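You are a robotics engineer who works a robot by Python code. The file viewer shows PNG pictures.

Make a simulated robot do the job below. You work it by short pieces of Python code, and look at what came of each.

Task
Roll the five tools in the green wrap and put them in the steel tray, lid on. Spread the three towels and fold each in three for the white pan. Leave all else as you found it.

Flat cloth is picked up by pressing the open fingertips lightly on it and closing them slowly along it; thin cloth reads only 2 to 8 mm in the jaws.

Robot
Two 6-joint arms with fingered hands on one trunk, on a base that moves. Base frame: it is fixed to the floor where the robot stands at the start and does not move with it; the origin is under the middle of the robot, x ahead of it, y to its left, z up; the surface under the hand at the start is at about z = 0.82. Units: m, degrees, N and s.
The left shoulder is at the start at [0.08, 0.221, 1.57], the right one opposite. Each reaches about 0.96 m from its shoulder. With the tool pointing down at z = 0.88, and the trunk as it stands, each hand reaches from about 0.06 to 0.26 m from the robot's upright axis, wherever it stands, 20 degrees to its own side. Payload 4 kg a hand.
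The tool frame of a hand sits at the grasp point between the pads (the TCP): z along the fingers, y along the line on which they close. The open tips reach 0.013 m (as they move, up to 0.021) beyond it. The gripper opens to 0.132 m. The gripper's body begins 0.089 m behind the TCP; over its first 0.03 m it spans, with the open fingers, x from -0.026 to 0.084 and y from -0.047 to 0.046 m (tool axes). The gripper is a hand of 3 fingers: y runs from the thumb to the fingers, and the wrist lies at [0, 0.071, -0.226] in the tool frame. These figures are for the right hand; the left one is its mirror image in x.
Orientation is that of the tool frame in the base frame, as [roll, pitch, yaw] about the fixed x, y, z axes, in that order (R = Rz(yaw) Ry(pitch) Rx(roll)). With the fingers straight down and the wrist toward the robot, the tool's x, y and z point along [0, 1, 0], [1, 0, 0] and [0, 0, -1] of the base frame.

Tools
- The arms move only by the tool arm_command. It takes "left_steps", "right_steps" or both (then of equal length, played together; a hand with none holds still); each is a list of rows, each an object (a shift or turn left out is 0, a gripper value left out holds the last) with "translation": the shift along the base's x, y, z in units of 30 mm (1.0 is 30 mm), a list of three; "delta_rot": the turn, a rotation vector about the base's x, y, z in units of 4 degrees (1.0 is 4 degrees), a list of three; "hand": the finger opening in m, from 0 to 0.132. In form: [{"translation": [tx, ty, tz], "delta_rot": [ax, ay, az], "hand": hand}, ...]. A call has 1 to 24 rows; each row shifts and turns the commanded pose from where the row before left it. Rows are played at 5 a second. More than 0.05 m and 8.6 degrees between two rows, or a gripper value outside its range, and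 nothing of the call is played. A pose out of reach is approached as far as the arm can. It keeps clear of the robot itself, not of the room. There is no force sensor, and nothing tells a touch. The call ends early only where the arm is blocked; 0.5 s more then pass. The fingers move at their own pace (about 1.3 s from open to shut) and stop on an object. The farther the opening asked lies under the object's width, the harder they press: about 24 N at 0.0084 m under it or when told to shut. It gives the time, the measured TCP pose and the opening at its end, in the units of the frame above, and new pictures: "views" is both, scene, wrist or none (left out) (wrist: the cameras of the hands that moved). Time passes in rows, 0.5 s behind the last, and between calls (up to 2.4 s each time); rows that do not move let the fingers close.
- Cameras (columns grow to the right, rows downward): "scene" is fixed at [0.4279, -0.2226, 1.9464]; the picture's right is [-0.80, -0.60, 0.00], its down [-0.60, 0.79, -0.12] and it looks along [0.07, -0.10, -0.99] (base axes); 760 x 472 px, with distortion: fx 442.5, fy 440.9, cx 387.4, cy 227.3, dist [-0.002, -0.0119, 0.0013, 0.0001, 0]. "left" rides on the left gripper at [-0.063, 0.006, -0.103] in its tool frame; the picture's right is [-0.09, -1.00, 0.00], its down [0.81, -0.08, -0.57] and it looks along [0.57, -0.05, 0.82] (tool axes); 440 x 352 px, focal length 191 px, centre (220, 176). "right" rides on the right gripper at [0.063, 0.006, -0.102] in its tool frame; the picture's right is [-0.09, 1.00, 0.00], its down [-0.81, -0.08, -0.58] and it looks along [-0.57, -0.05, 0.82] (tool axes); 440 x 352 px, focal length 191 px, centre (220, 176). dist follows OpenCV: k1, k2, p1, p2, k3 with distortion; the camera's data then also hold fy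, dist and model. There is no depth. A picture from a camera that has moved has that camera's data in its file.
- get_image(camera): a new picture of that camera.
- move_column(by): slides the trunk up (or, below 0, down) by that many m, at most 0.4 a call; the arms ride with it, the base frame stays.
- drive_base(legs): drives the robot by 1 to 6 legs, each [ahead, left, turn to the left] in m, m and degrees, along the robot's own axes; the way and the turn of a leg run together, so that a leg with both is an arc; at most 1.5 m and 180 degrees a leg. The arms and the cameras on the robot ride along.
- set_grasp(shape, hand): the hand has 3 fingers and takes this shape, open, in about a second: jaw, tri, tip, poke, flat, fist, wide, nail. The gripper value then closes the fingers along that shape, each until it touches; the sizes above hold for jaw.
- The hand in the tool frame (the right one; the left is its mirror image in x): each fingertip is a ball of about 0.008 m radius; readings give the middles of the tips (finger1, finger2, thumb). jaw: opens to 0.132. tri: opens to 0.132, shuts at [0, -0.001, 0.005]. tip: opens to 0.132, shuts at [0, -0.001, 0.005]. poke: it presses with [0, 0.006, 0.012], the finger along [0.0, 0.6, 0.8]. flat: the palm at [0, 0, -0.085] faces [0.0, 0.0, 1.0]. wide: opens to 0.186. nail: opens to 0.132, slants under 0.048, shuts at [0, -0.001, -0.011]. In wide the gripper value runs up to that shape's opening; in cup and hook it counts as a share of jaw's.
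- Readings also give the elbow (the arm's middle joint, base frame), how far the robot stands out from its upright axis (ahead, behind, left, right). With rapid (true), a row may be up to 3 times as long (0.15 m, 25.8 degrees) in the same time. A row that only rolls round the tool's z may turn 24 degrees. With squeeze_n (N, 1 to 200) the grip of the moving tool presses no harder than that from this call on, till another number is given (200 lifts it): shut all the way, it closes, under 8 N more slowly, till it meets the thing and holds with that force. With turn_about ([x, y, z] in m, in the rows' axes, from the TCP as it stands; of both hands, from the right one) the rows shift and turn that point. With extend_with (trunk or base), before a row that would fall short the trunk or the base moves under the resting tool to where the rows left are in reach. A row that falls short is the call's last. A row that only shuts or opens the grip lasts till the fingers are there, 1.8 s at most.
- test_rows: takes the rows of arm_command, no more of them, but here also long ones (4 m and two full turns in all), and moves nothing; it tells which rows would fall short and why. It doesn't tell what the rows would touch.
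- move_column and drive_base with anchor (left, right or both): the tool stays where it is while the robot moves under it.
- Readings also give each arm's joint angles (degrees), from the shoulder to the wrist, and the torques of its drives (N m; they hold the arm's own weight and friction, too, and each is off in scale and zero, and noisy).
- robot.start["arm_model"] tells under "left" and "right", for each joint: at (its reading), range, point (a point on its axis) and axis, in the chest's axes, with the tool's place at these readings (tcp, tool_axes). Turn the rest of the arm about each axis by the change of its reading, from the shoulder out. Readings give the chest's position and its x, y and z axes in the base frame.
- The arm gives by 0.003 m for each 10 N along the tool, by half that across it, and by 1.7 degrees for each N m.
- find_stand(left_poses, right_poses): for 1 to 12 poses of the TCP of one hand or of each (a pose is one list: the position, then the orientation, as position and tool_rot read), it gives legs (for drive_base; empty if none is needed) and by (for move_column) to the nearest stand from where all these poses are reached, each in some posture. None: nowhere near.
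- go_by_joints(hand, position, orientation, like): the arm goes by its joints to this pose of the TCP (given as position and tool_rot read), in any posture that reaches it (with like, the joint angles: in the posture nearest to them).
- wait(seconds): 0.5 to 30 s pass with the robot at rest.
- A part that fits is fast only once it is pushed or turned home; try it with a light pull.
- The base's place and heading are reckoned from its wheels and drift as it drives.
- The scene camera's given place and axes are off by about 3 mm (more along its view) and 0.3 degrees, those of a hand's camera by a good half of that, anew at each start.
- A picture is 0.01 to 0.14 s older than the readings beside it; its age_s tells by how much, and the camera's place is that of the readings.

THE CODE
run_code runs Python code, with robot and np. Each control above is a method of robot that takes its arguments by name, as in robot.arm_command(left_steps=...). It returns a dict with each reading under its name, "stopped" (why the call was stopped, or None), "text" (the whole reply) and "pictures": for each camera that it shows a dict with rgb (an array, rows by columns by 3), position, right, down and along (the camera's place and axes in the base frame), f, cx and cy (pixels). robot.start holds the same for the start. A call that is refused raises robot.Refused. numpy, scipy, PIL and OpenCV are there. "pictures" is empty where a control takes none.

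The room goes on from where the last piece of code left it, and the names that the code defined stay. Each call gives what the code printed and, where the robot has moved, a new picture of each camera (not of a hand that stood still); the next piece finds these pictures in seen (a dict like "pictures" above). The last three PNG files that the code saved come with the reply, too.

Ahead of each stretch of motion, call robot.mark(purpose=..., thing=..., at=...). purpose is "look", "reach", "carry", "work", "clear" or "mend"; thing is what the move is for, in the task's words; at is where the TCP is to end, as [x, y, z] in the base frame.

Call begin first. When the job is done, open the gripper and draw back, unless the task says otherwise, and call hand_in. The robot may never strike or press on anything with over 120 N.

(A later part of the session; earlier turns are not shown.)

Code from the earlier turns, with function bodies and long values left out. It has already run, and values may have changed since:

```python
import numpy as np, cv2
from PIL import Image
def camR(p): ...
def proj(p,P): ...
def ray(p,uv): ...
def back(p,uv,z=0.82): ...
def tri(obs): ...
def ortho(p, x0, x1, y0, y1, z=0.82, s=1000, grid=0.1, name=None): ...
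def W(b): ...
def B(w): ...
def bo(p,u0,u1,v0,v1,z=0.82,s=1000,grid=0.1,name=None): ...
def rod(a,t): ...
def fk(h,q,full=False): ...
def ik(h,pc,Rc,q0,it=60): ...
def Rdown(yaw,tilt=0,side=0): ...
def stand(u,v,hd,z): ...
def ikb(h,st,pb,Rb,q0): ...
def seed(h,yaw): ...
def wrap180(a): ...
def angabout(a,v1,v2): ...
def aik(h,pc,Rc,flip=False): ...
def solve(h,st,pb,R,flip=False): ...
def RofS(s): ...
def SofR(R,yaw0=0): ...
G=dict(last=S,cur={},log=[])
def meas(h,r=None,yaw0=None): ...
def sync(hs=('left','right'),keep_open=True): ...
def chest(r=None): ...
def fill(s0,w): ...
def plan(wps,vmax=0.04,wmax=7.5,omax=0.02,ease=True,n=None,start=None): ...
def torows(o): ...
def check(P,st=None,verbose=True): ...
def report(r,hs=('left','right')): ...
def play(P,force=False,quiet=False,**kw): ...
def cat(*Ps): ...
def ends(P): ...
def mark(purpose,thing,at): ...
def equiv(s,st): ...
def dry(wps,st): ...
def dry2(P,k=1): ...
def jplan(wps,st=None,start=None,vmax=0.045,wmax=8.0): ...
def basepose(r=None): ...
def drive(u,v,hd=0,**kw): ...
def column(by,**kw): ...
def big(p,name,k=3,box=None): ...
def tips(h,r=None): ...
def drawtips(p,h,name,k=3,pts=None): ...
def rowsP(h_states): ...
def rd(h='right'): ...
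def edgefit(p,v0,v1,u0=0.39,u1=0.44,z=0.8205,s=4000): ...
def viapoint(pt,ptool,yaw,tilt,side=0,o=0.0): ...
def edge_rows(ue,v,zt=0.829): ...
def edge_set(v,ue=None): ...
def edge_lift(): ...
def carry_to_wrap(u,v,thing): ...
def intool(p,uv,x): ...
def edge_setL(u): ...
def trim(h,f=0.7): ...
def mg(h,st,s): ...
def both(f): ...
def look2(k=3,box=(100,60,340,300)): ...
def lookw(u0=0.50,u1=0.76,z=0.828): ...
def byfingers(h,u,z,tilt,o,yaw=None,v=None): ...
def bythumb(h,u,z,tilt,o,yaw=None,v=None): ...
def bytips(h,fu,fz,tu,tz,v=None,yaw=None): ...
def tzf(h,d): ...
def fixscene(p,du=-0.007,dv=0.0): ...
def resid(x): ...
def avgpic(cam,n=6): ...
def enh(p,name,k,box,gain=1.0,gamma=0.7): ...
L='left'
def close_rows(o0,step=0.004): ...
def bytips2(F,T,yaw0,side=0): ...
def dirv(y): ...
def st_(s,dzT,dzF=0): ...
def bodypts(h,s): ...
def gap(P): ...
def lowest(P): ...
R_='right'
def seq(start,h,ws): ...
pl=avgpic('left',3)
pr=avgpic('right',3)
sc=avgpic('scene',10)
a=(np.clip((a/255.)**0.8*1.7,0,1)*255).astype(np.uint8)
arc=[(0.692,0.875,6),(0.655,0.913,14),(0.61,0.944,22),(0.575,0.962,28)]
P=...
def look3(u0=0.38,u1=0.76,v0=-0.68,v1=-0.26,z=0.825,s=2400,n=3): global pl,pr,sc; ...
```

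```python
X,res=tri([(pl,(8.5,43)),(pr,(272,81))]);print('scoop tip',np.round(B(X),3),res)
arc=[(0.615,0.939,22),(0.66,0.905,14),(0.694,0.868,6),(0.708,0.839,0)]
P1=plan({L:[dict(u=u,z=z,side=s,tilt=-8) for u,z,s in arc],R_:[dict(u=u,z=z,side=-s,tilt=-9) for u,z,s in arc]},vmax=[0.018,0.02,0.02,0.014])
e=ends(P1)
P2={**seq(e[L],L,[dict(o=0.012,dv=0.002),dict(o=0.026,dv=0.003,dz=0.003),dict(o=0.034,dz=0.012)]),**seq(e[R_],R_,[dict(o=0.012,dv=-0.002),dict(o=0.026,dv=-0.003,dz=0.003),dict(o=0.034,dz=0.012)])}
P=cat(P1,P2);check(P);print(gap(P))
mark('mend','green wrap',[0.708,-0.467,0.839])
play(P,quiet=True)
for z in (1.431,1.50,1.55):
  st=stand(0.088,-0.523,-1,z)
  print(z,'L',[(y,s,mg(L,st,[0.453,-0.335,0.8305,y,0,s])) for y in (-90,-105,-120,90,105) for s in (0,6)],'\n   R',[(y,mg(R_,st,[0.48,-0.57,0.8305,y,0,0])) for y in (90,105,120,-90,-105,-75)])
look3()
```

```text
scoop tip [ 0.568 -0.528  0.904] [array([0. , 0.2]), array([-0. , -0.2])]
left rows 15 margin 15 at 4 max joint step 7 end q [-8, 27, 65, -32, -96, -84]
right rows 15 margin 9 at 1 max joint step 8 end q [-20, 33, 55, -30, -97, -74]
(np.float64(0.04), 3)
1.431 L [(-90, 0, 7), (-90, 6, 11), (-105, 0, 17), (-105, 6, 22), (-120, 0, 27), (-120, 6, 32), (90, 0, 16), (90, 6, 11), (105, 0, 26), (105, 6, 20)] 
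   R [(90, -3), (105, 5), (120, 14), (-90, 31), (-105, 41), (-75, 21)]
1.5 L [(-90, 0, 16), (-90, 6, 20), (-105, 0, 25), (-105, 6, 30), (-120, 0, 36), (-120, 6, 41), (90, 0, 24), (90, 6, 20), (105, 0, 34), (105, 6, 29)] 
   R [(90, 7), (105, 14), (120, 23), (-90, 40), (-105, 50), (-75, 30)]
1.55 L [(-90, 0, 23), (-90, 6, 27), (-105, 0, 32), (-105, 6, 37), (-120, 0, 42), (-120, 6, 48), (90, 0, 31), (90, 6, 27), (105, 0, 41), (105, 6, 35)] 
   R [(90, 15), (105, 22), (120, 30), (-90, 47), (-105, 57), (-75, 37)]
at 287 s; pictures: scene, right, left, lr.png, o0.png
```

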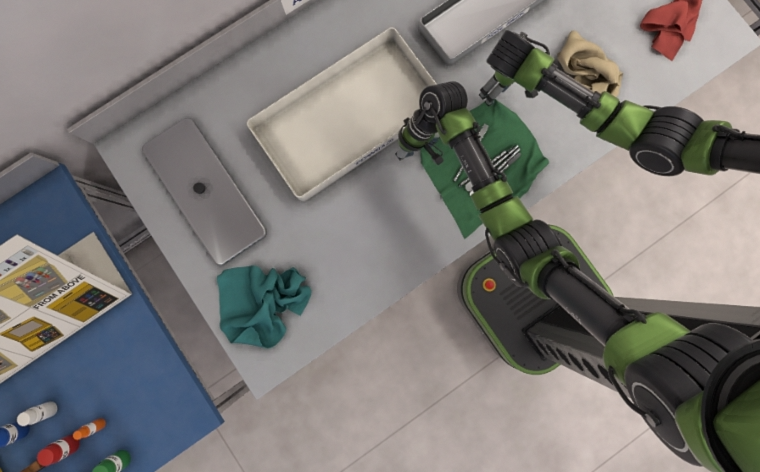

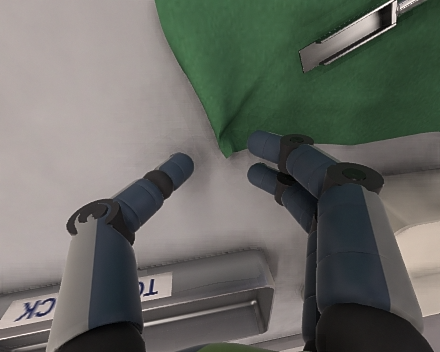

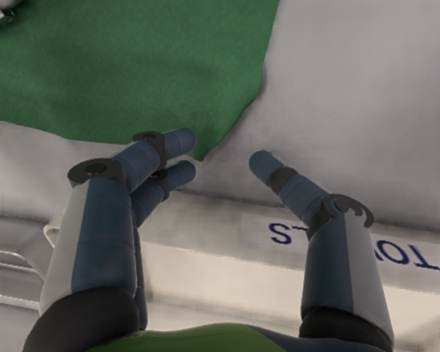

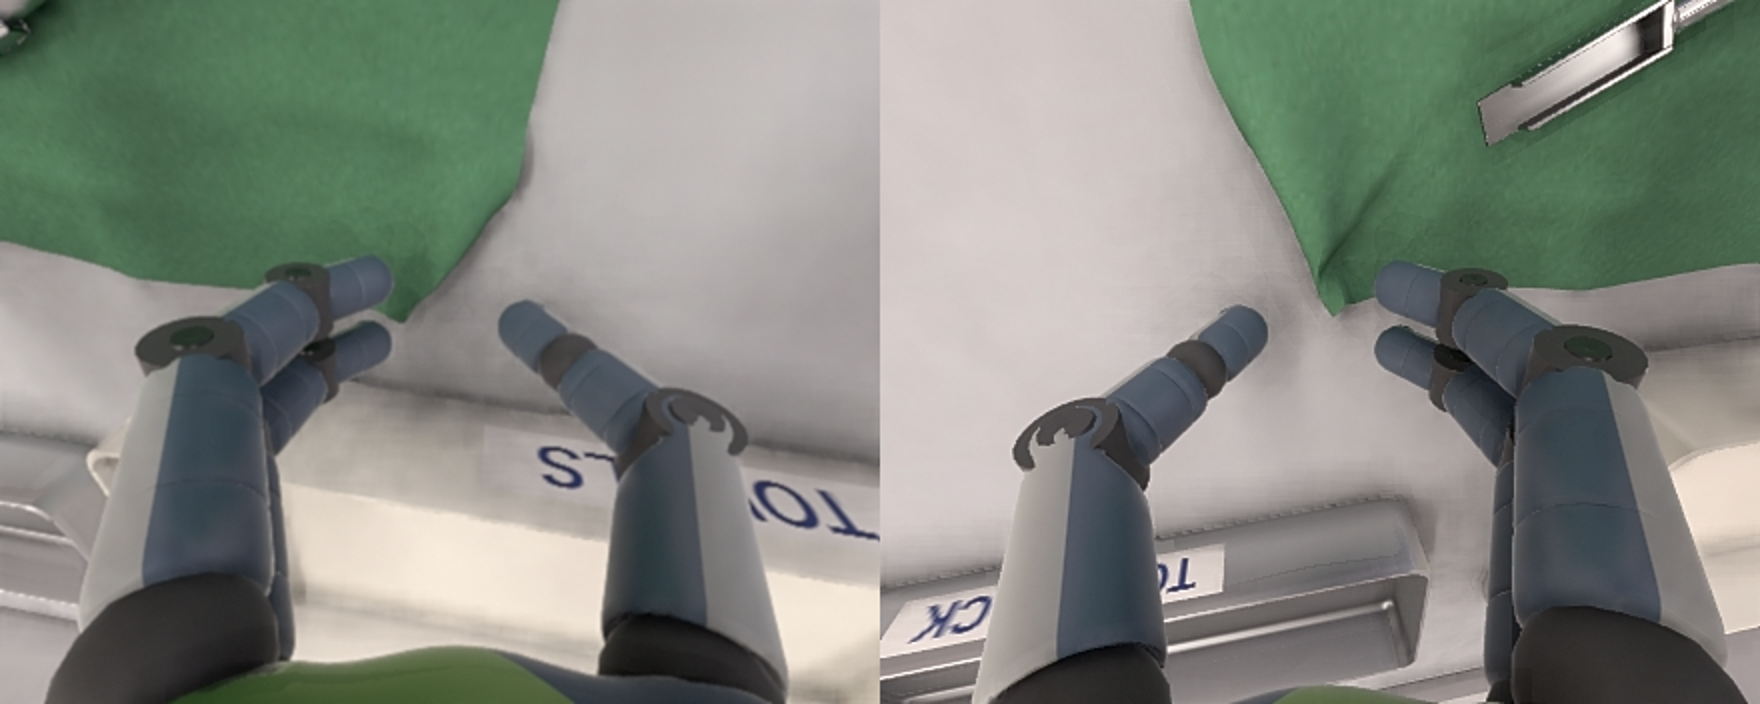

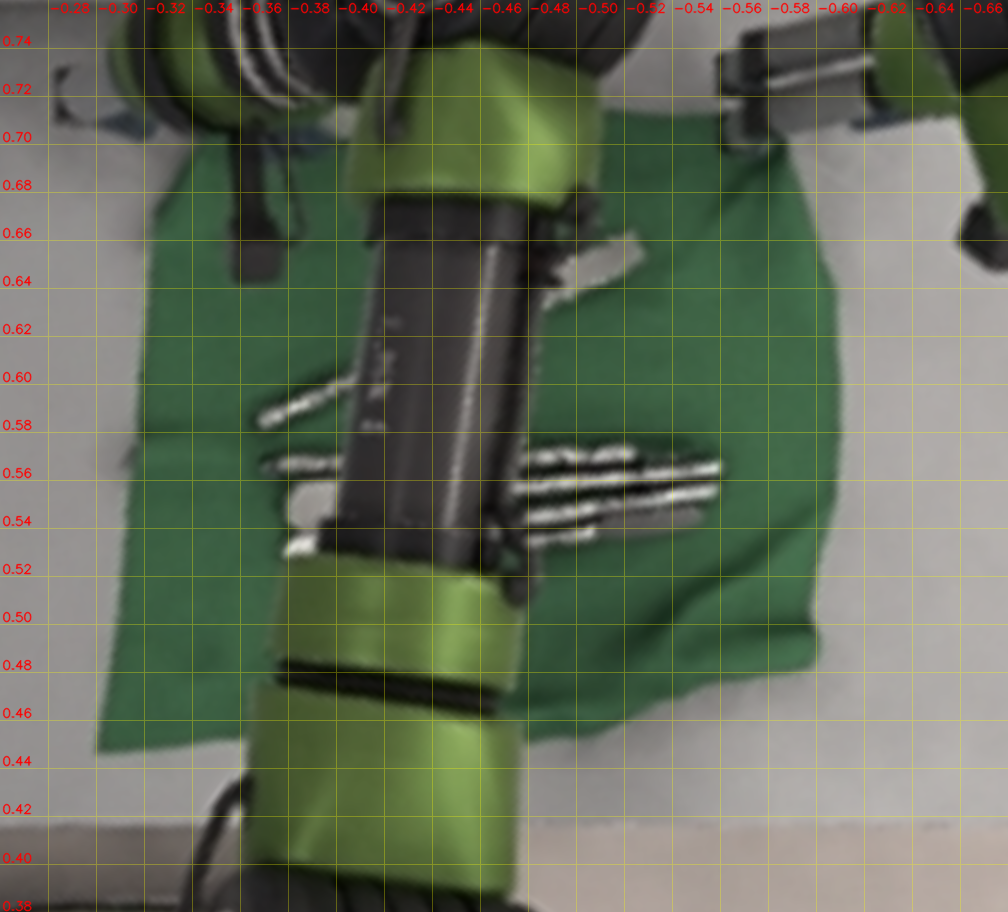

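```python
P=plan({L:[dict(u=0.62,v=-0.335,z=0.875,tilt=-8,side=3),dict(u=0.457,v=-0.325,z=0.862,yaw=-90,tilt=-6,side=2,o=0.032)],
        R_:[dict(u=0.63,v=-0.588,z=0.878,yaw=98,tilt=-8,side=-4),dict(u=0.48,v=-0.572,z=0.868,yaw=106,tilt=-5,side=-3,o=0.032)]},vmax=0.036)
check(P);print(gap(P),dry2(P)[:200])
mark('reach','green wrap',[0.465,-0.45,0.831])
play(P,quiet=True);rd(L);rd()
look3()
Image.fromarray(np.hstack([bo(pl,0.40,0.60,-0.44,-0.26,z=0.823,s=4000,grid=0.02),bo(pr,0.40,0.60,-0.64,-0.44,z=0.826,s=4000,grid=0.02)])).save('o1.png')
```

```text
left rows 9 margin 8 at 8 max joint step 11 end q [-13, -14, 116, -35, -106, -84]
right rows 9 margin 4 at 9 max joint step 11 end q [-37, -2, 106, -36, -111, -79]
(np.float64(0.034), 9) every row is in reach
left t 289.8 tcp [ 0.4571 -0.3247  0.8628] err [0.1 0.3 0.8] open 0.0315 tips z [0.8607 0.8607 0.8563] y [0.0238, 0.024, -0.0263] tq 3.45 6.43
right t 289.8 tcp [ 0.4828 -0.5726  0.868 ] err [ 2.8 -0.6  0. ] open 0.0317 tips z [0.8647 0.8658 0.8618] y [0.0239, 0.0242, -0.025] tq 5.98 7.18
at 290 s; pictures: scene, right, left, lr.png, o0.png, o1.png
```

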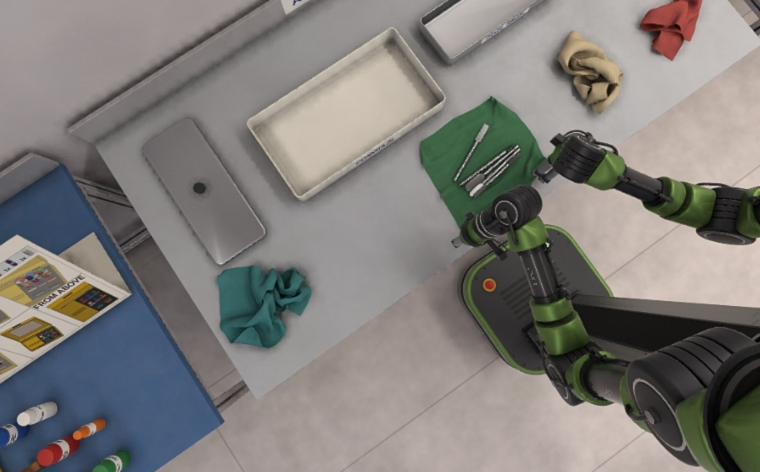

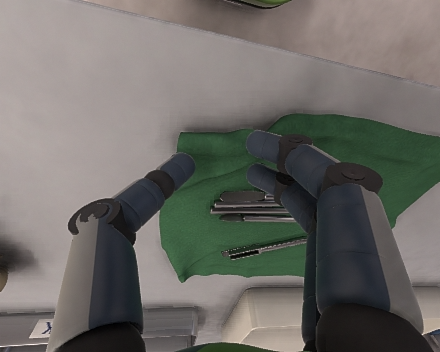

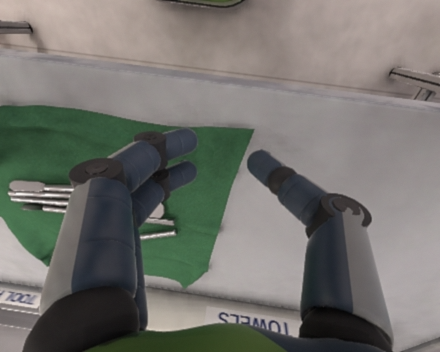

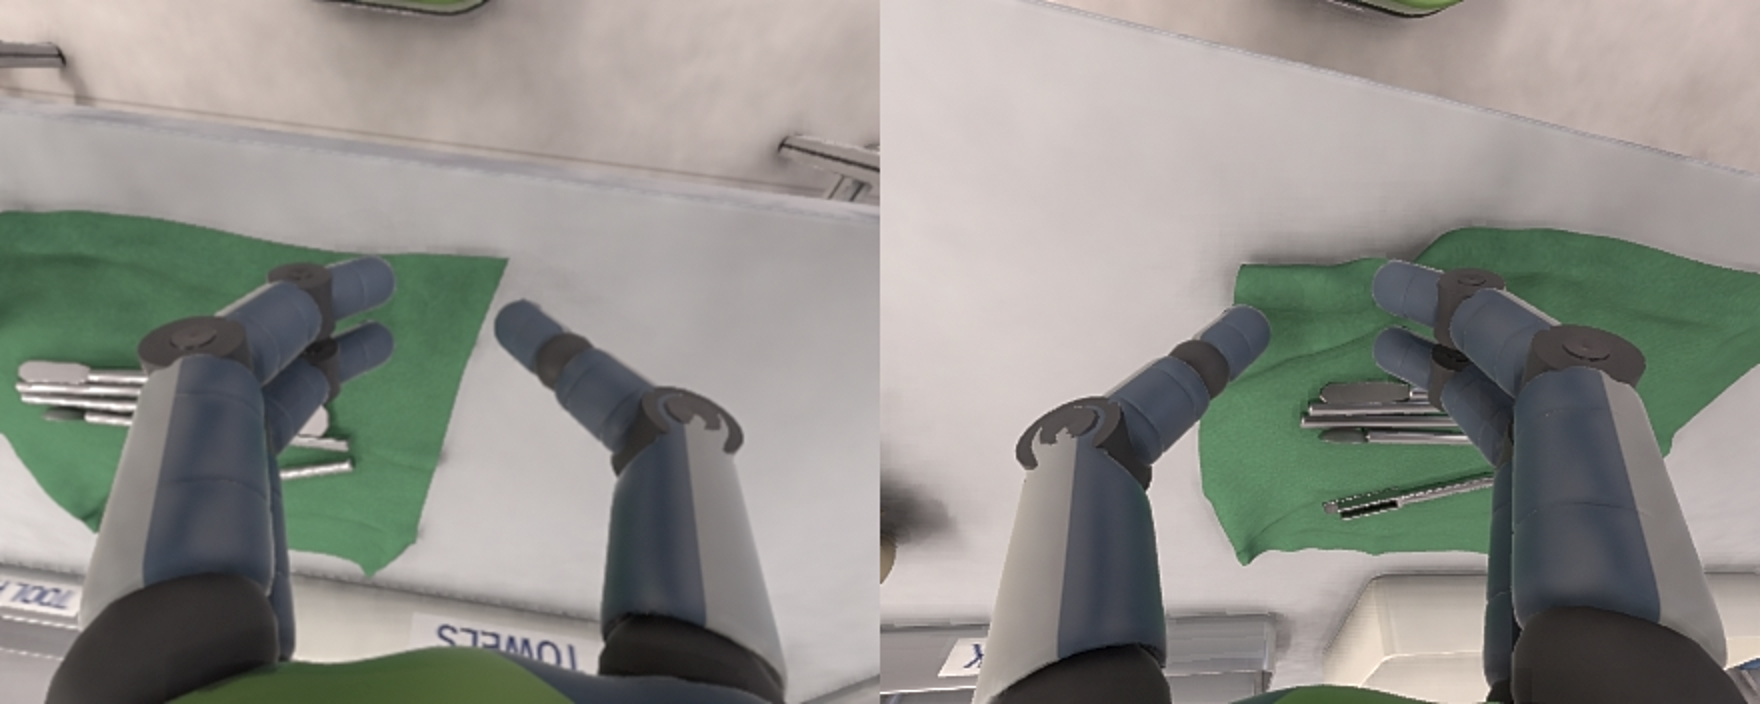

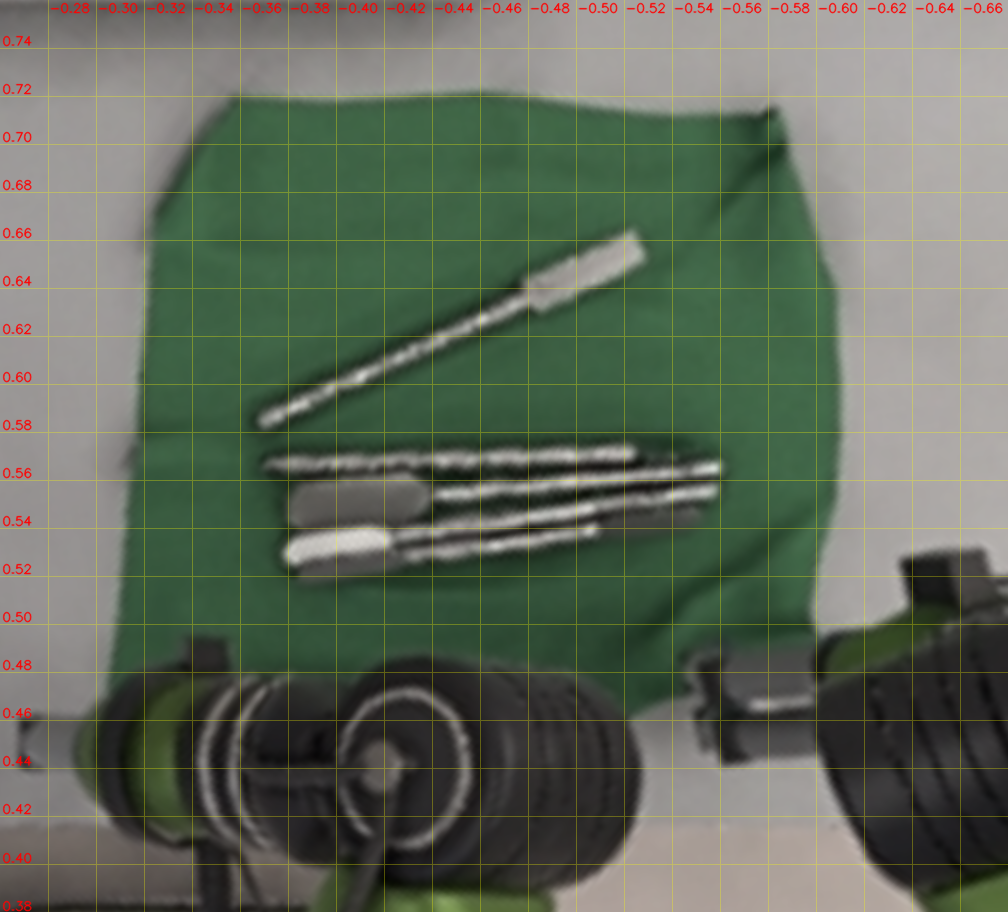

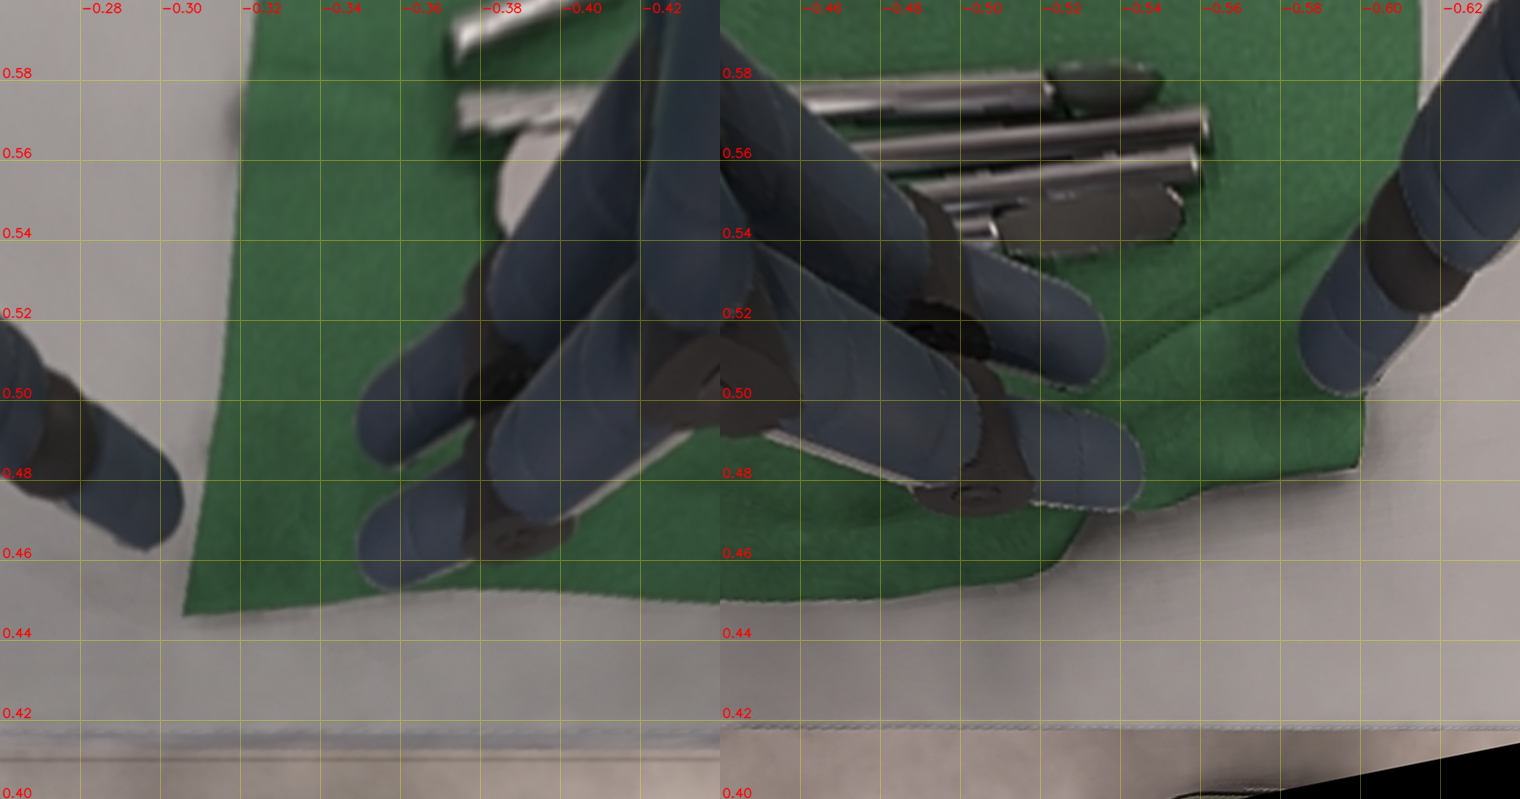

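```python
def pinchP(h,tc,yaw,side=0,o=0.032,zp=0.8303,start=None,after=None,pre_h=0.018,vpre=0.02,tilt=0):
    s0=(start if start is not None else G['cur'][h])
    ws=[];vm=[]
    if s0[2]>zp+pre_h+0.008:
        ws.append(dict(u=tc[0],v=tc[1],z=zp+pre_h,yaw=yaw,tilt=(s0[4]-tilt)*0.15+tilt,side=side,o=o));vm.append(vpre)
    ws+=[dict(u=tc[0],v=tc[1],z=zp+0.007,yaw=yaw,tilt=tilt,side=side,o=o),dict(z=zp)];vm+=[0.012,0.006]
    P1=plan({h:ws},vmax=vm,start={h:s0})
    P2=seq(P1[h][-1],h,close_rows(o,0.0046))
    if after: return cat(P1,P2,plan({h:after},vmax=0.012,start=ends(P2)))
    return cat(P1,P2)
def overlay(A,Bq,dA=0,dB=0):
    (ha,a),=A.items();(hb,b),=Bq.items()
    a=np.vstack([np.repeat(a[:1],dA,0),a]);b=np.vstack([np.repeat(b[:1],dB,0),b]);N=max(len(a),len(b))
    return {ha:np.vstack([a,np.repeat(a[-1:],N-len(a),0)]),hb:np.vstack([b,np.repeat(b[-1:],N-len(b),0)])}
trim(L,0.6);trim(R_,0.6)
A=pinchP(L,(0.4555,-0.3385),-87,side=-1.5,after=[dict(dz=0.008,tilt=-4),dict(z=0.846,dv=0.003,tilt=-14,side=2)])
hold=plan({R_:[dict(v=-0.577,z=0.858,tilt=-11)]},vmax=0.01,n=4)
Bq=pinchP(R_,(0.4855,-0.566),104,side=0,start=hold[R_][-1],after=[dict(dz=0.008,tilt=-4),dict(z=0.846,u=0.468,v=-0.58,tilt=-12,yaw=100,side=-3)])
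Bq=cat(hold,{R_:np.repeat(hold[R_][-1:],len(A[L])-4-3,0)},Bq)
P=overlay(A,Bq);check(P);print(gap(P),dry2(P)[:300])
```

```text
left rows 29 margin 2 at 2 max joint step 4 end q [-9, -15, 115, -27, -103, -82]
right rows 29 margin 3 at 15 max joint step 5 end q [-33, -6, 107, -28, -108, -74]
(np.float64(0.016), 2) every row is in reach
at 290 s; pictures: scene
```

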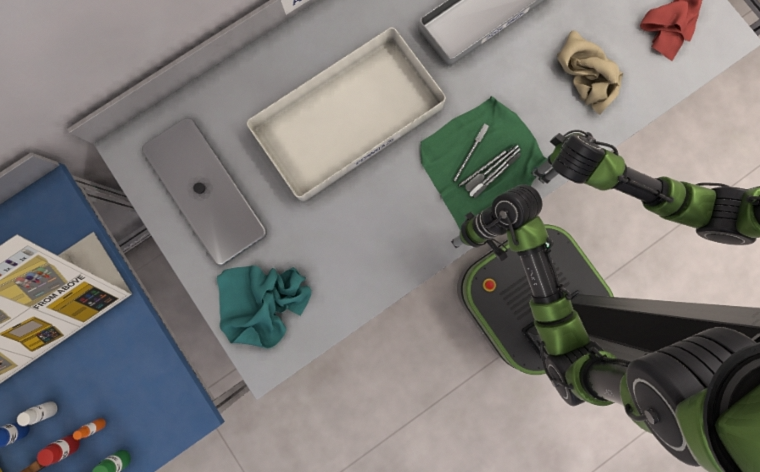

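```python
play(P,quiet=True,squeeze_n=24);rd(L);rd()
look3()
for sd in (0,10,20):
    print(sd,[(mg(L,chest(),[u,-0.337,z,-90,-12,sd]),mg(R_,chest(),[u,-0.577,z,100,-12,-sd])) for u,z in [(0.48,0.90),(0.54,0.955),(0.605,0.99)]])
```

```text
left t 298.5 tcp [ 0.4551 -0.3368  0.8462] err [-0.4 -1.3  0.2] open 0.0037 tips z [0.8446 0.844  0.8466] y [0.0016, 0.008, -0.0021] tq 3.93 5.71
right t 298.5 tcp [ 0.4677 -0.58    0.8453] err [-0.3  0.  -0.7] open 0.0056 tips z [0.8436 0.8435 0.8457] y [0.0064, 0.0094, -0.0026] tq 4.15 6.58
0 [(2, -2), (-4, -7), (-6, -7)]
10 [(10, 4), (3, -1), (0, -1)]
20 [(19, 12), (11, 7), (7, 5)]
at 299 s; pictures: scene, right, left, lr.png, o0.png
```

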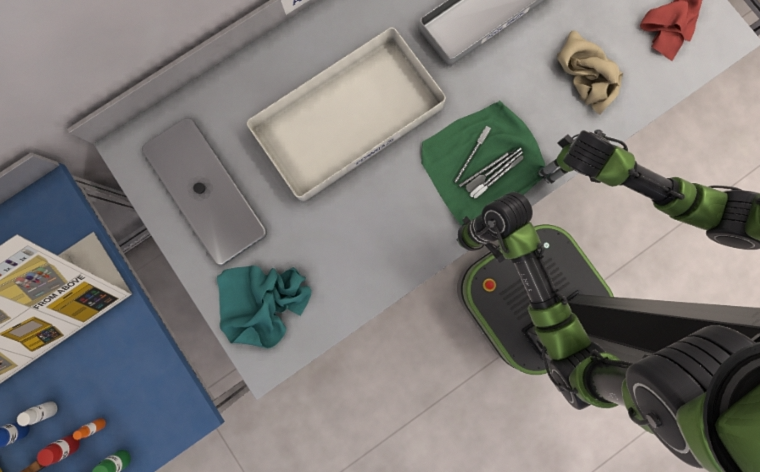

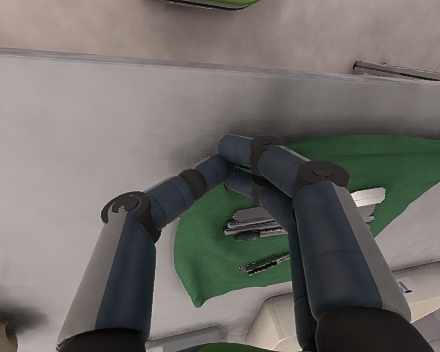

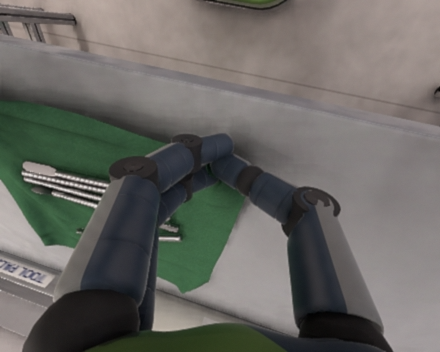

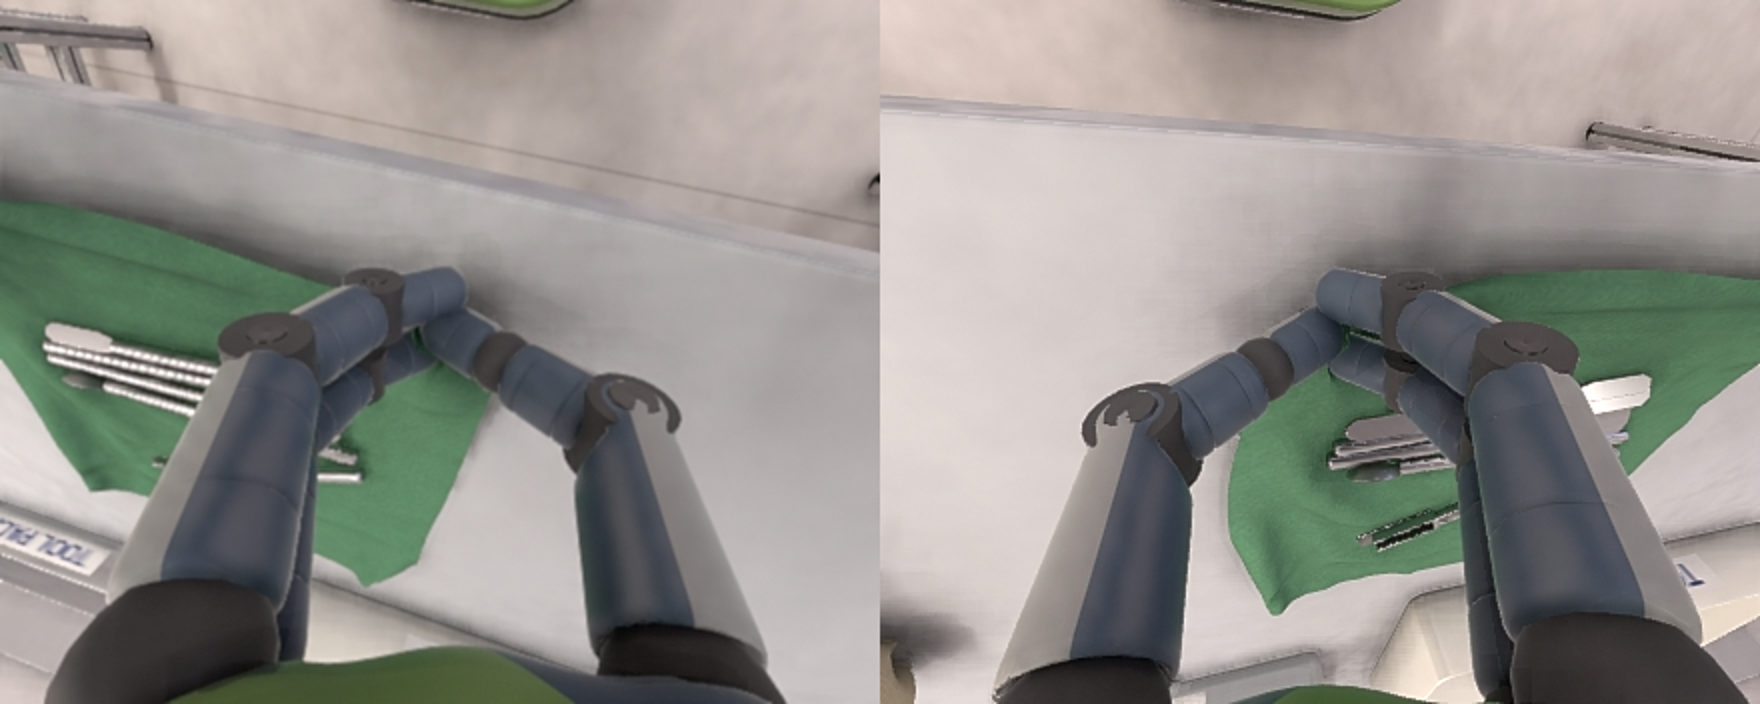

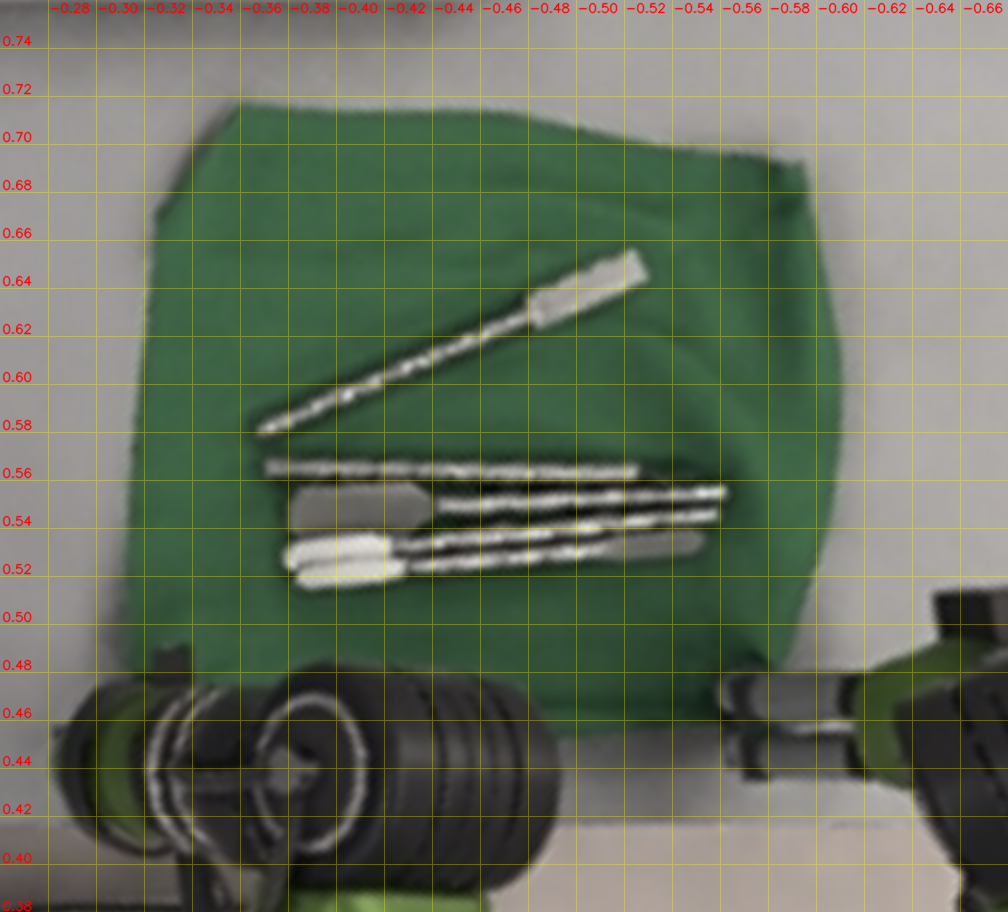

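```python
def arcpts(u0,uc,angs,extra=0.009):
    # pinch path for a sling whose foot moves out to uc
    out=[]
    for a,f in angs:
        c=u0+(uc-u0)*f; r=(c-u0)+extra*f
        out.append((c-r*np.cos(np.radians(a)),0.828+r*np.sin(np.radians(a))))
    return out
angs=[(45,0.5),(65,0.72),(78,0.9),(84,1.0)]
al=arcpts(0.455,0.612,angs);ar=arcpts(0.468,0.592,angs)
sd=(10,17,21,22)
P=plan({L:[dict(u=u,z=z,side=s,tilt=-12,v=-0.339) for (u,z),s in zip(al,sd)],R_:[dict(u=u,z=z,side=-s,tilt=-12,v=-0.58) for (u,z),s in zip(ar,sd)]},vmax=[0.016,0.014,0.013,0.01])
print(np.round(al,3),np.round(ar,3));check(P);print(gap(P),dry2(P)[:260])
mark('work','five tools',[0.59,-0.46,0.975])
play(P,quiet=True);rd(L);rd()
look3()
```

```text
[[0.475 0.887]
 [0.518 0.936]
 [0.565 0.974]
 [0.595 0.993]] [[0.483 0.875]
 [0.517 0.915]
 [0.555 0.945]
 [0.578 0.96 ]]
left rows 17 margin 6 at 17 max joint step 3 end q [-11, 1, 122, -35, -109, -81]
right rows 17 margin 7 at 0 max joint step 2 end q [-28, 2, 115, -34, -105, -75]
(np.float64(0.08), 3) every row is in reach
left t 302.9 tcp [ 0.5932 -0.3387  0.9933] err [-1.5  0.3  0.2] open 0.0035 tips z [0.988  0.9951 0.9939] y [0.0016, 0.008, -0.0008] tq 9.75 6.56
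right t 302.9 tcp [ 0.5778 -0.5811  0.9593] err [-0.3 -1.1 -1. ] open 0.0051 tips z [0.9541 0.9613 0.9589] y [0.0064, 0.0077, -0.002] tq 7.42 6.89
at 303 s; pictures: scene, right, left, lr.png, o0.png
```

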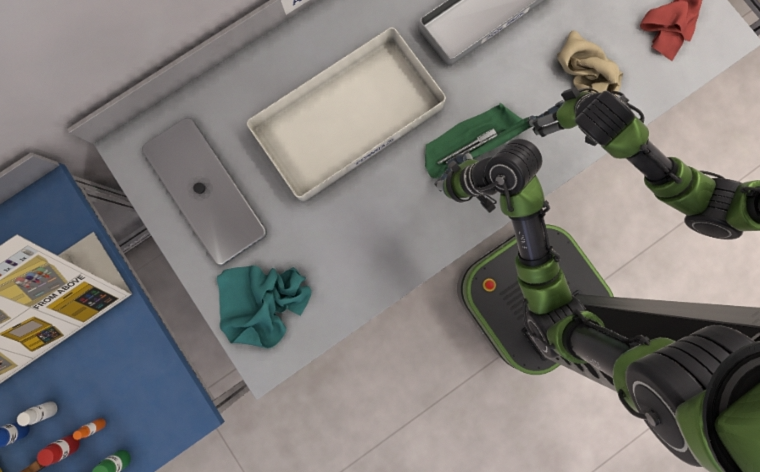

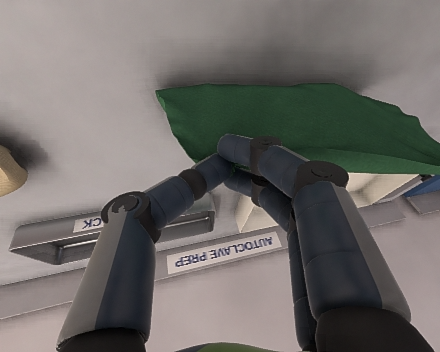

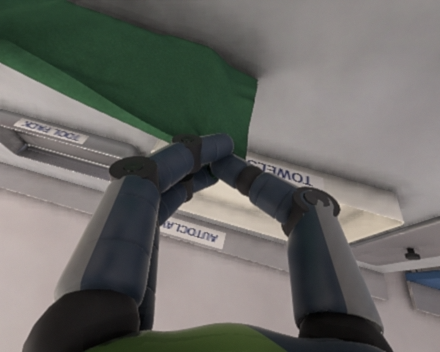

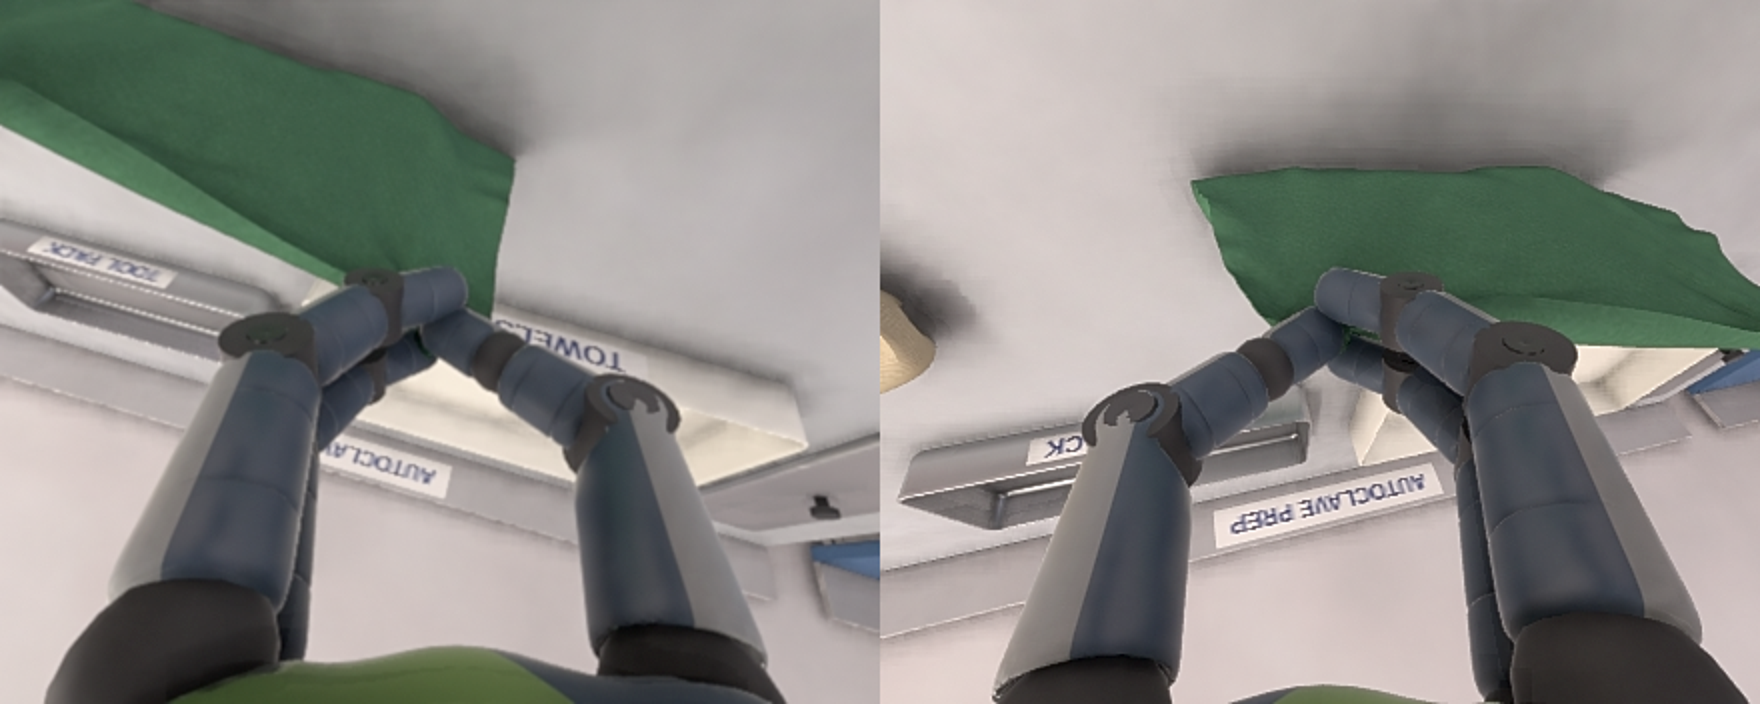

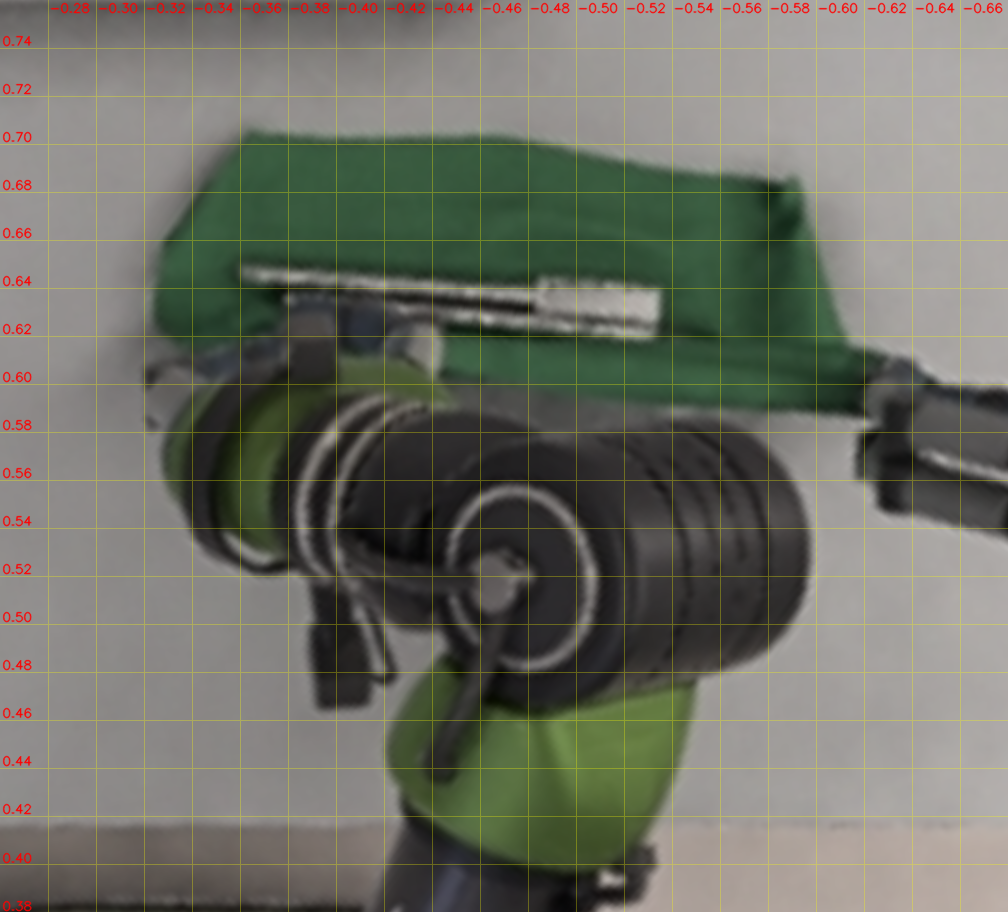

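```python
al=[(0.545,0.975),(0.485,0.925),(0.447,0.865),(0.392,0.842)];ar=[(0.538,0.947),(0.49,0.908),(0.46,0.862),(0.398,0.840)]
sd=(22,20,17,15)
P1=plan({L:[dict(u=u,z=z,side=s) for (u,z),s in zip(al,sd)],R_:[dict(u=u,z=z,side=-s) for (u,z),s in zip(ar,sd)]},vmax=[0.024,0.028,0.024,0.014])
e=ends(P1)
def rel(sg): return [dict(o=0.012,dv=0.002*sg),dict(o=0.026,dv=0.003*sg),dict(o=0.034,dz=0.012,du=-0.003)]
P2={**seq(e[L],L,rel(1)),**seq(e[R_],R_,rel(-1))}
P3=plan({L:[dict(u=0.42,z=0.885,side=14),dict(u=0.63,v=-0.355,z=0.875,side=3,tilt=-12,yaw=-92,o=0.028)],R_:[dict(u=0.425,z=0.885,side=-14),dict(u=0.615,v=-0.575,z=0.875,side=-3,tilt=-12,yaw=94,o=0.028)]},vmax=[0.025,0.04],start=ends(P2))
P=cat(P1,P2,P3);check(P);print(gap(P),lowest(P),dry2(P)[:260])
mark('work','green wrap',[0.395,-0.46,0.841])
play(cat(P1,P2),quiet=True)
mark('reach','green wrap',[0.64,-0.465,0.831])
play(P3,quiet=True);rd(L);rd()
look3()
Image.fromarray(np.hstack([bo(pl,0.52,0.70,-0.46,-0.28,z=0.823,s=4000,grid=0.02),bo(pr,0.52,0.70,-0.64,-0.46,z=0.823,s=4000,grid=0.02)])).save('o1.png')
```

```text
left rows 26 margin 6 at 0 max joint step 10 end q [-9, 12, 91, -29, -103, -88]
right rows 26 margin 7 at 24 max joint step 9 end q [-24, 15, 86, -28, -107, -76]
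(np.float64(0.057), 26) {'left': np.float64(0.843), 'right': np.float64(0.841)} every row is in reach
left t 310.6 tcp [ 0.6281 -0.3555  0.8746] err [-1.9 -0.5 -0.4] open 0.0269 tips z [0.8736 0.8748 0.865 ] y [0.0229, 0.0221, -0.0236] tq 13.13 6.9
right t 310.6 tcp [ 0.6144 -0.5753  0.875 ] err [-0.6 -0.3  0. ] open 0.0283 tips z [0.8737 0.8743 0.8662] y [0.0217, 0.0207, -0.0226] tq 10.68 6.77
at 311 s; pictures: scene, right, left, lr.png, o0.png, o1.png
```

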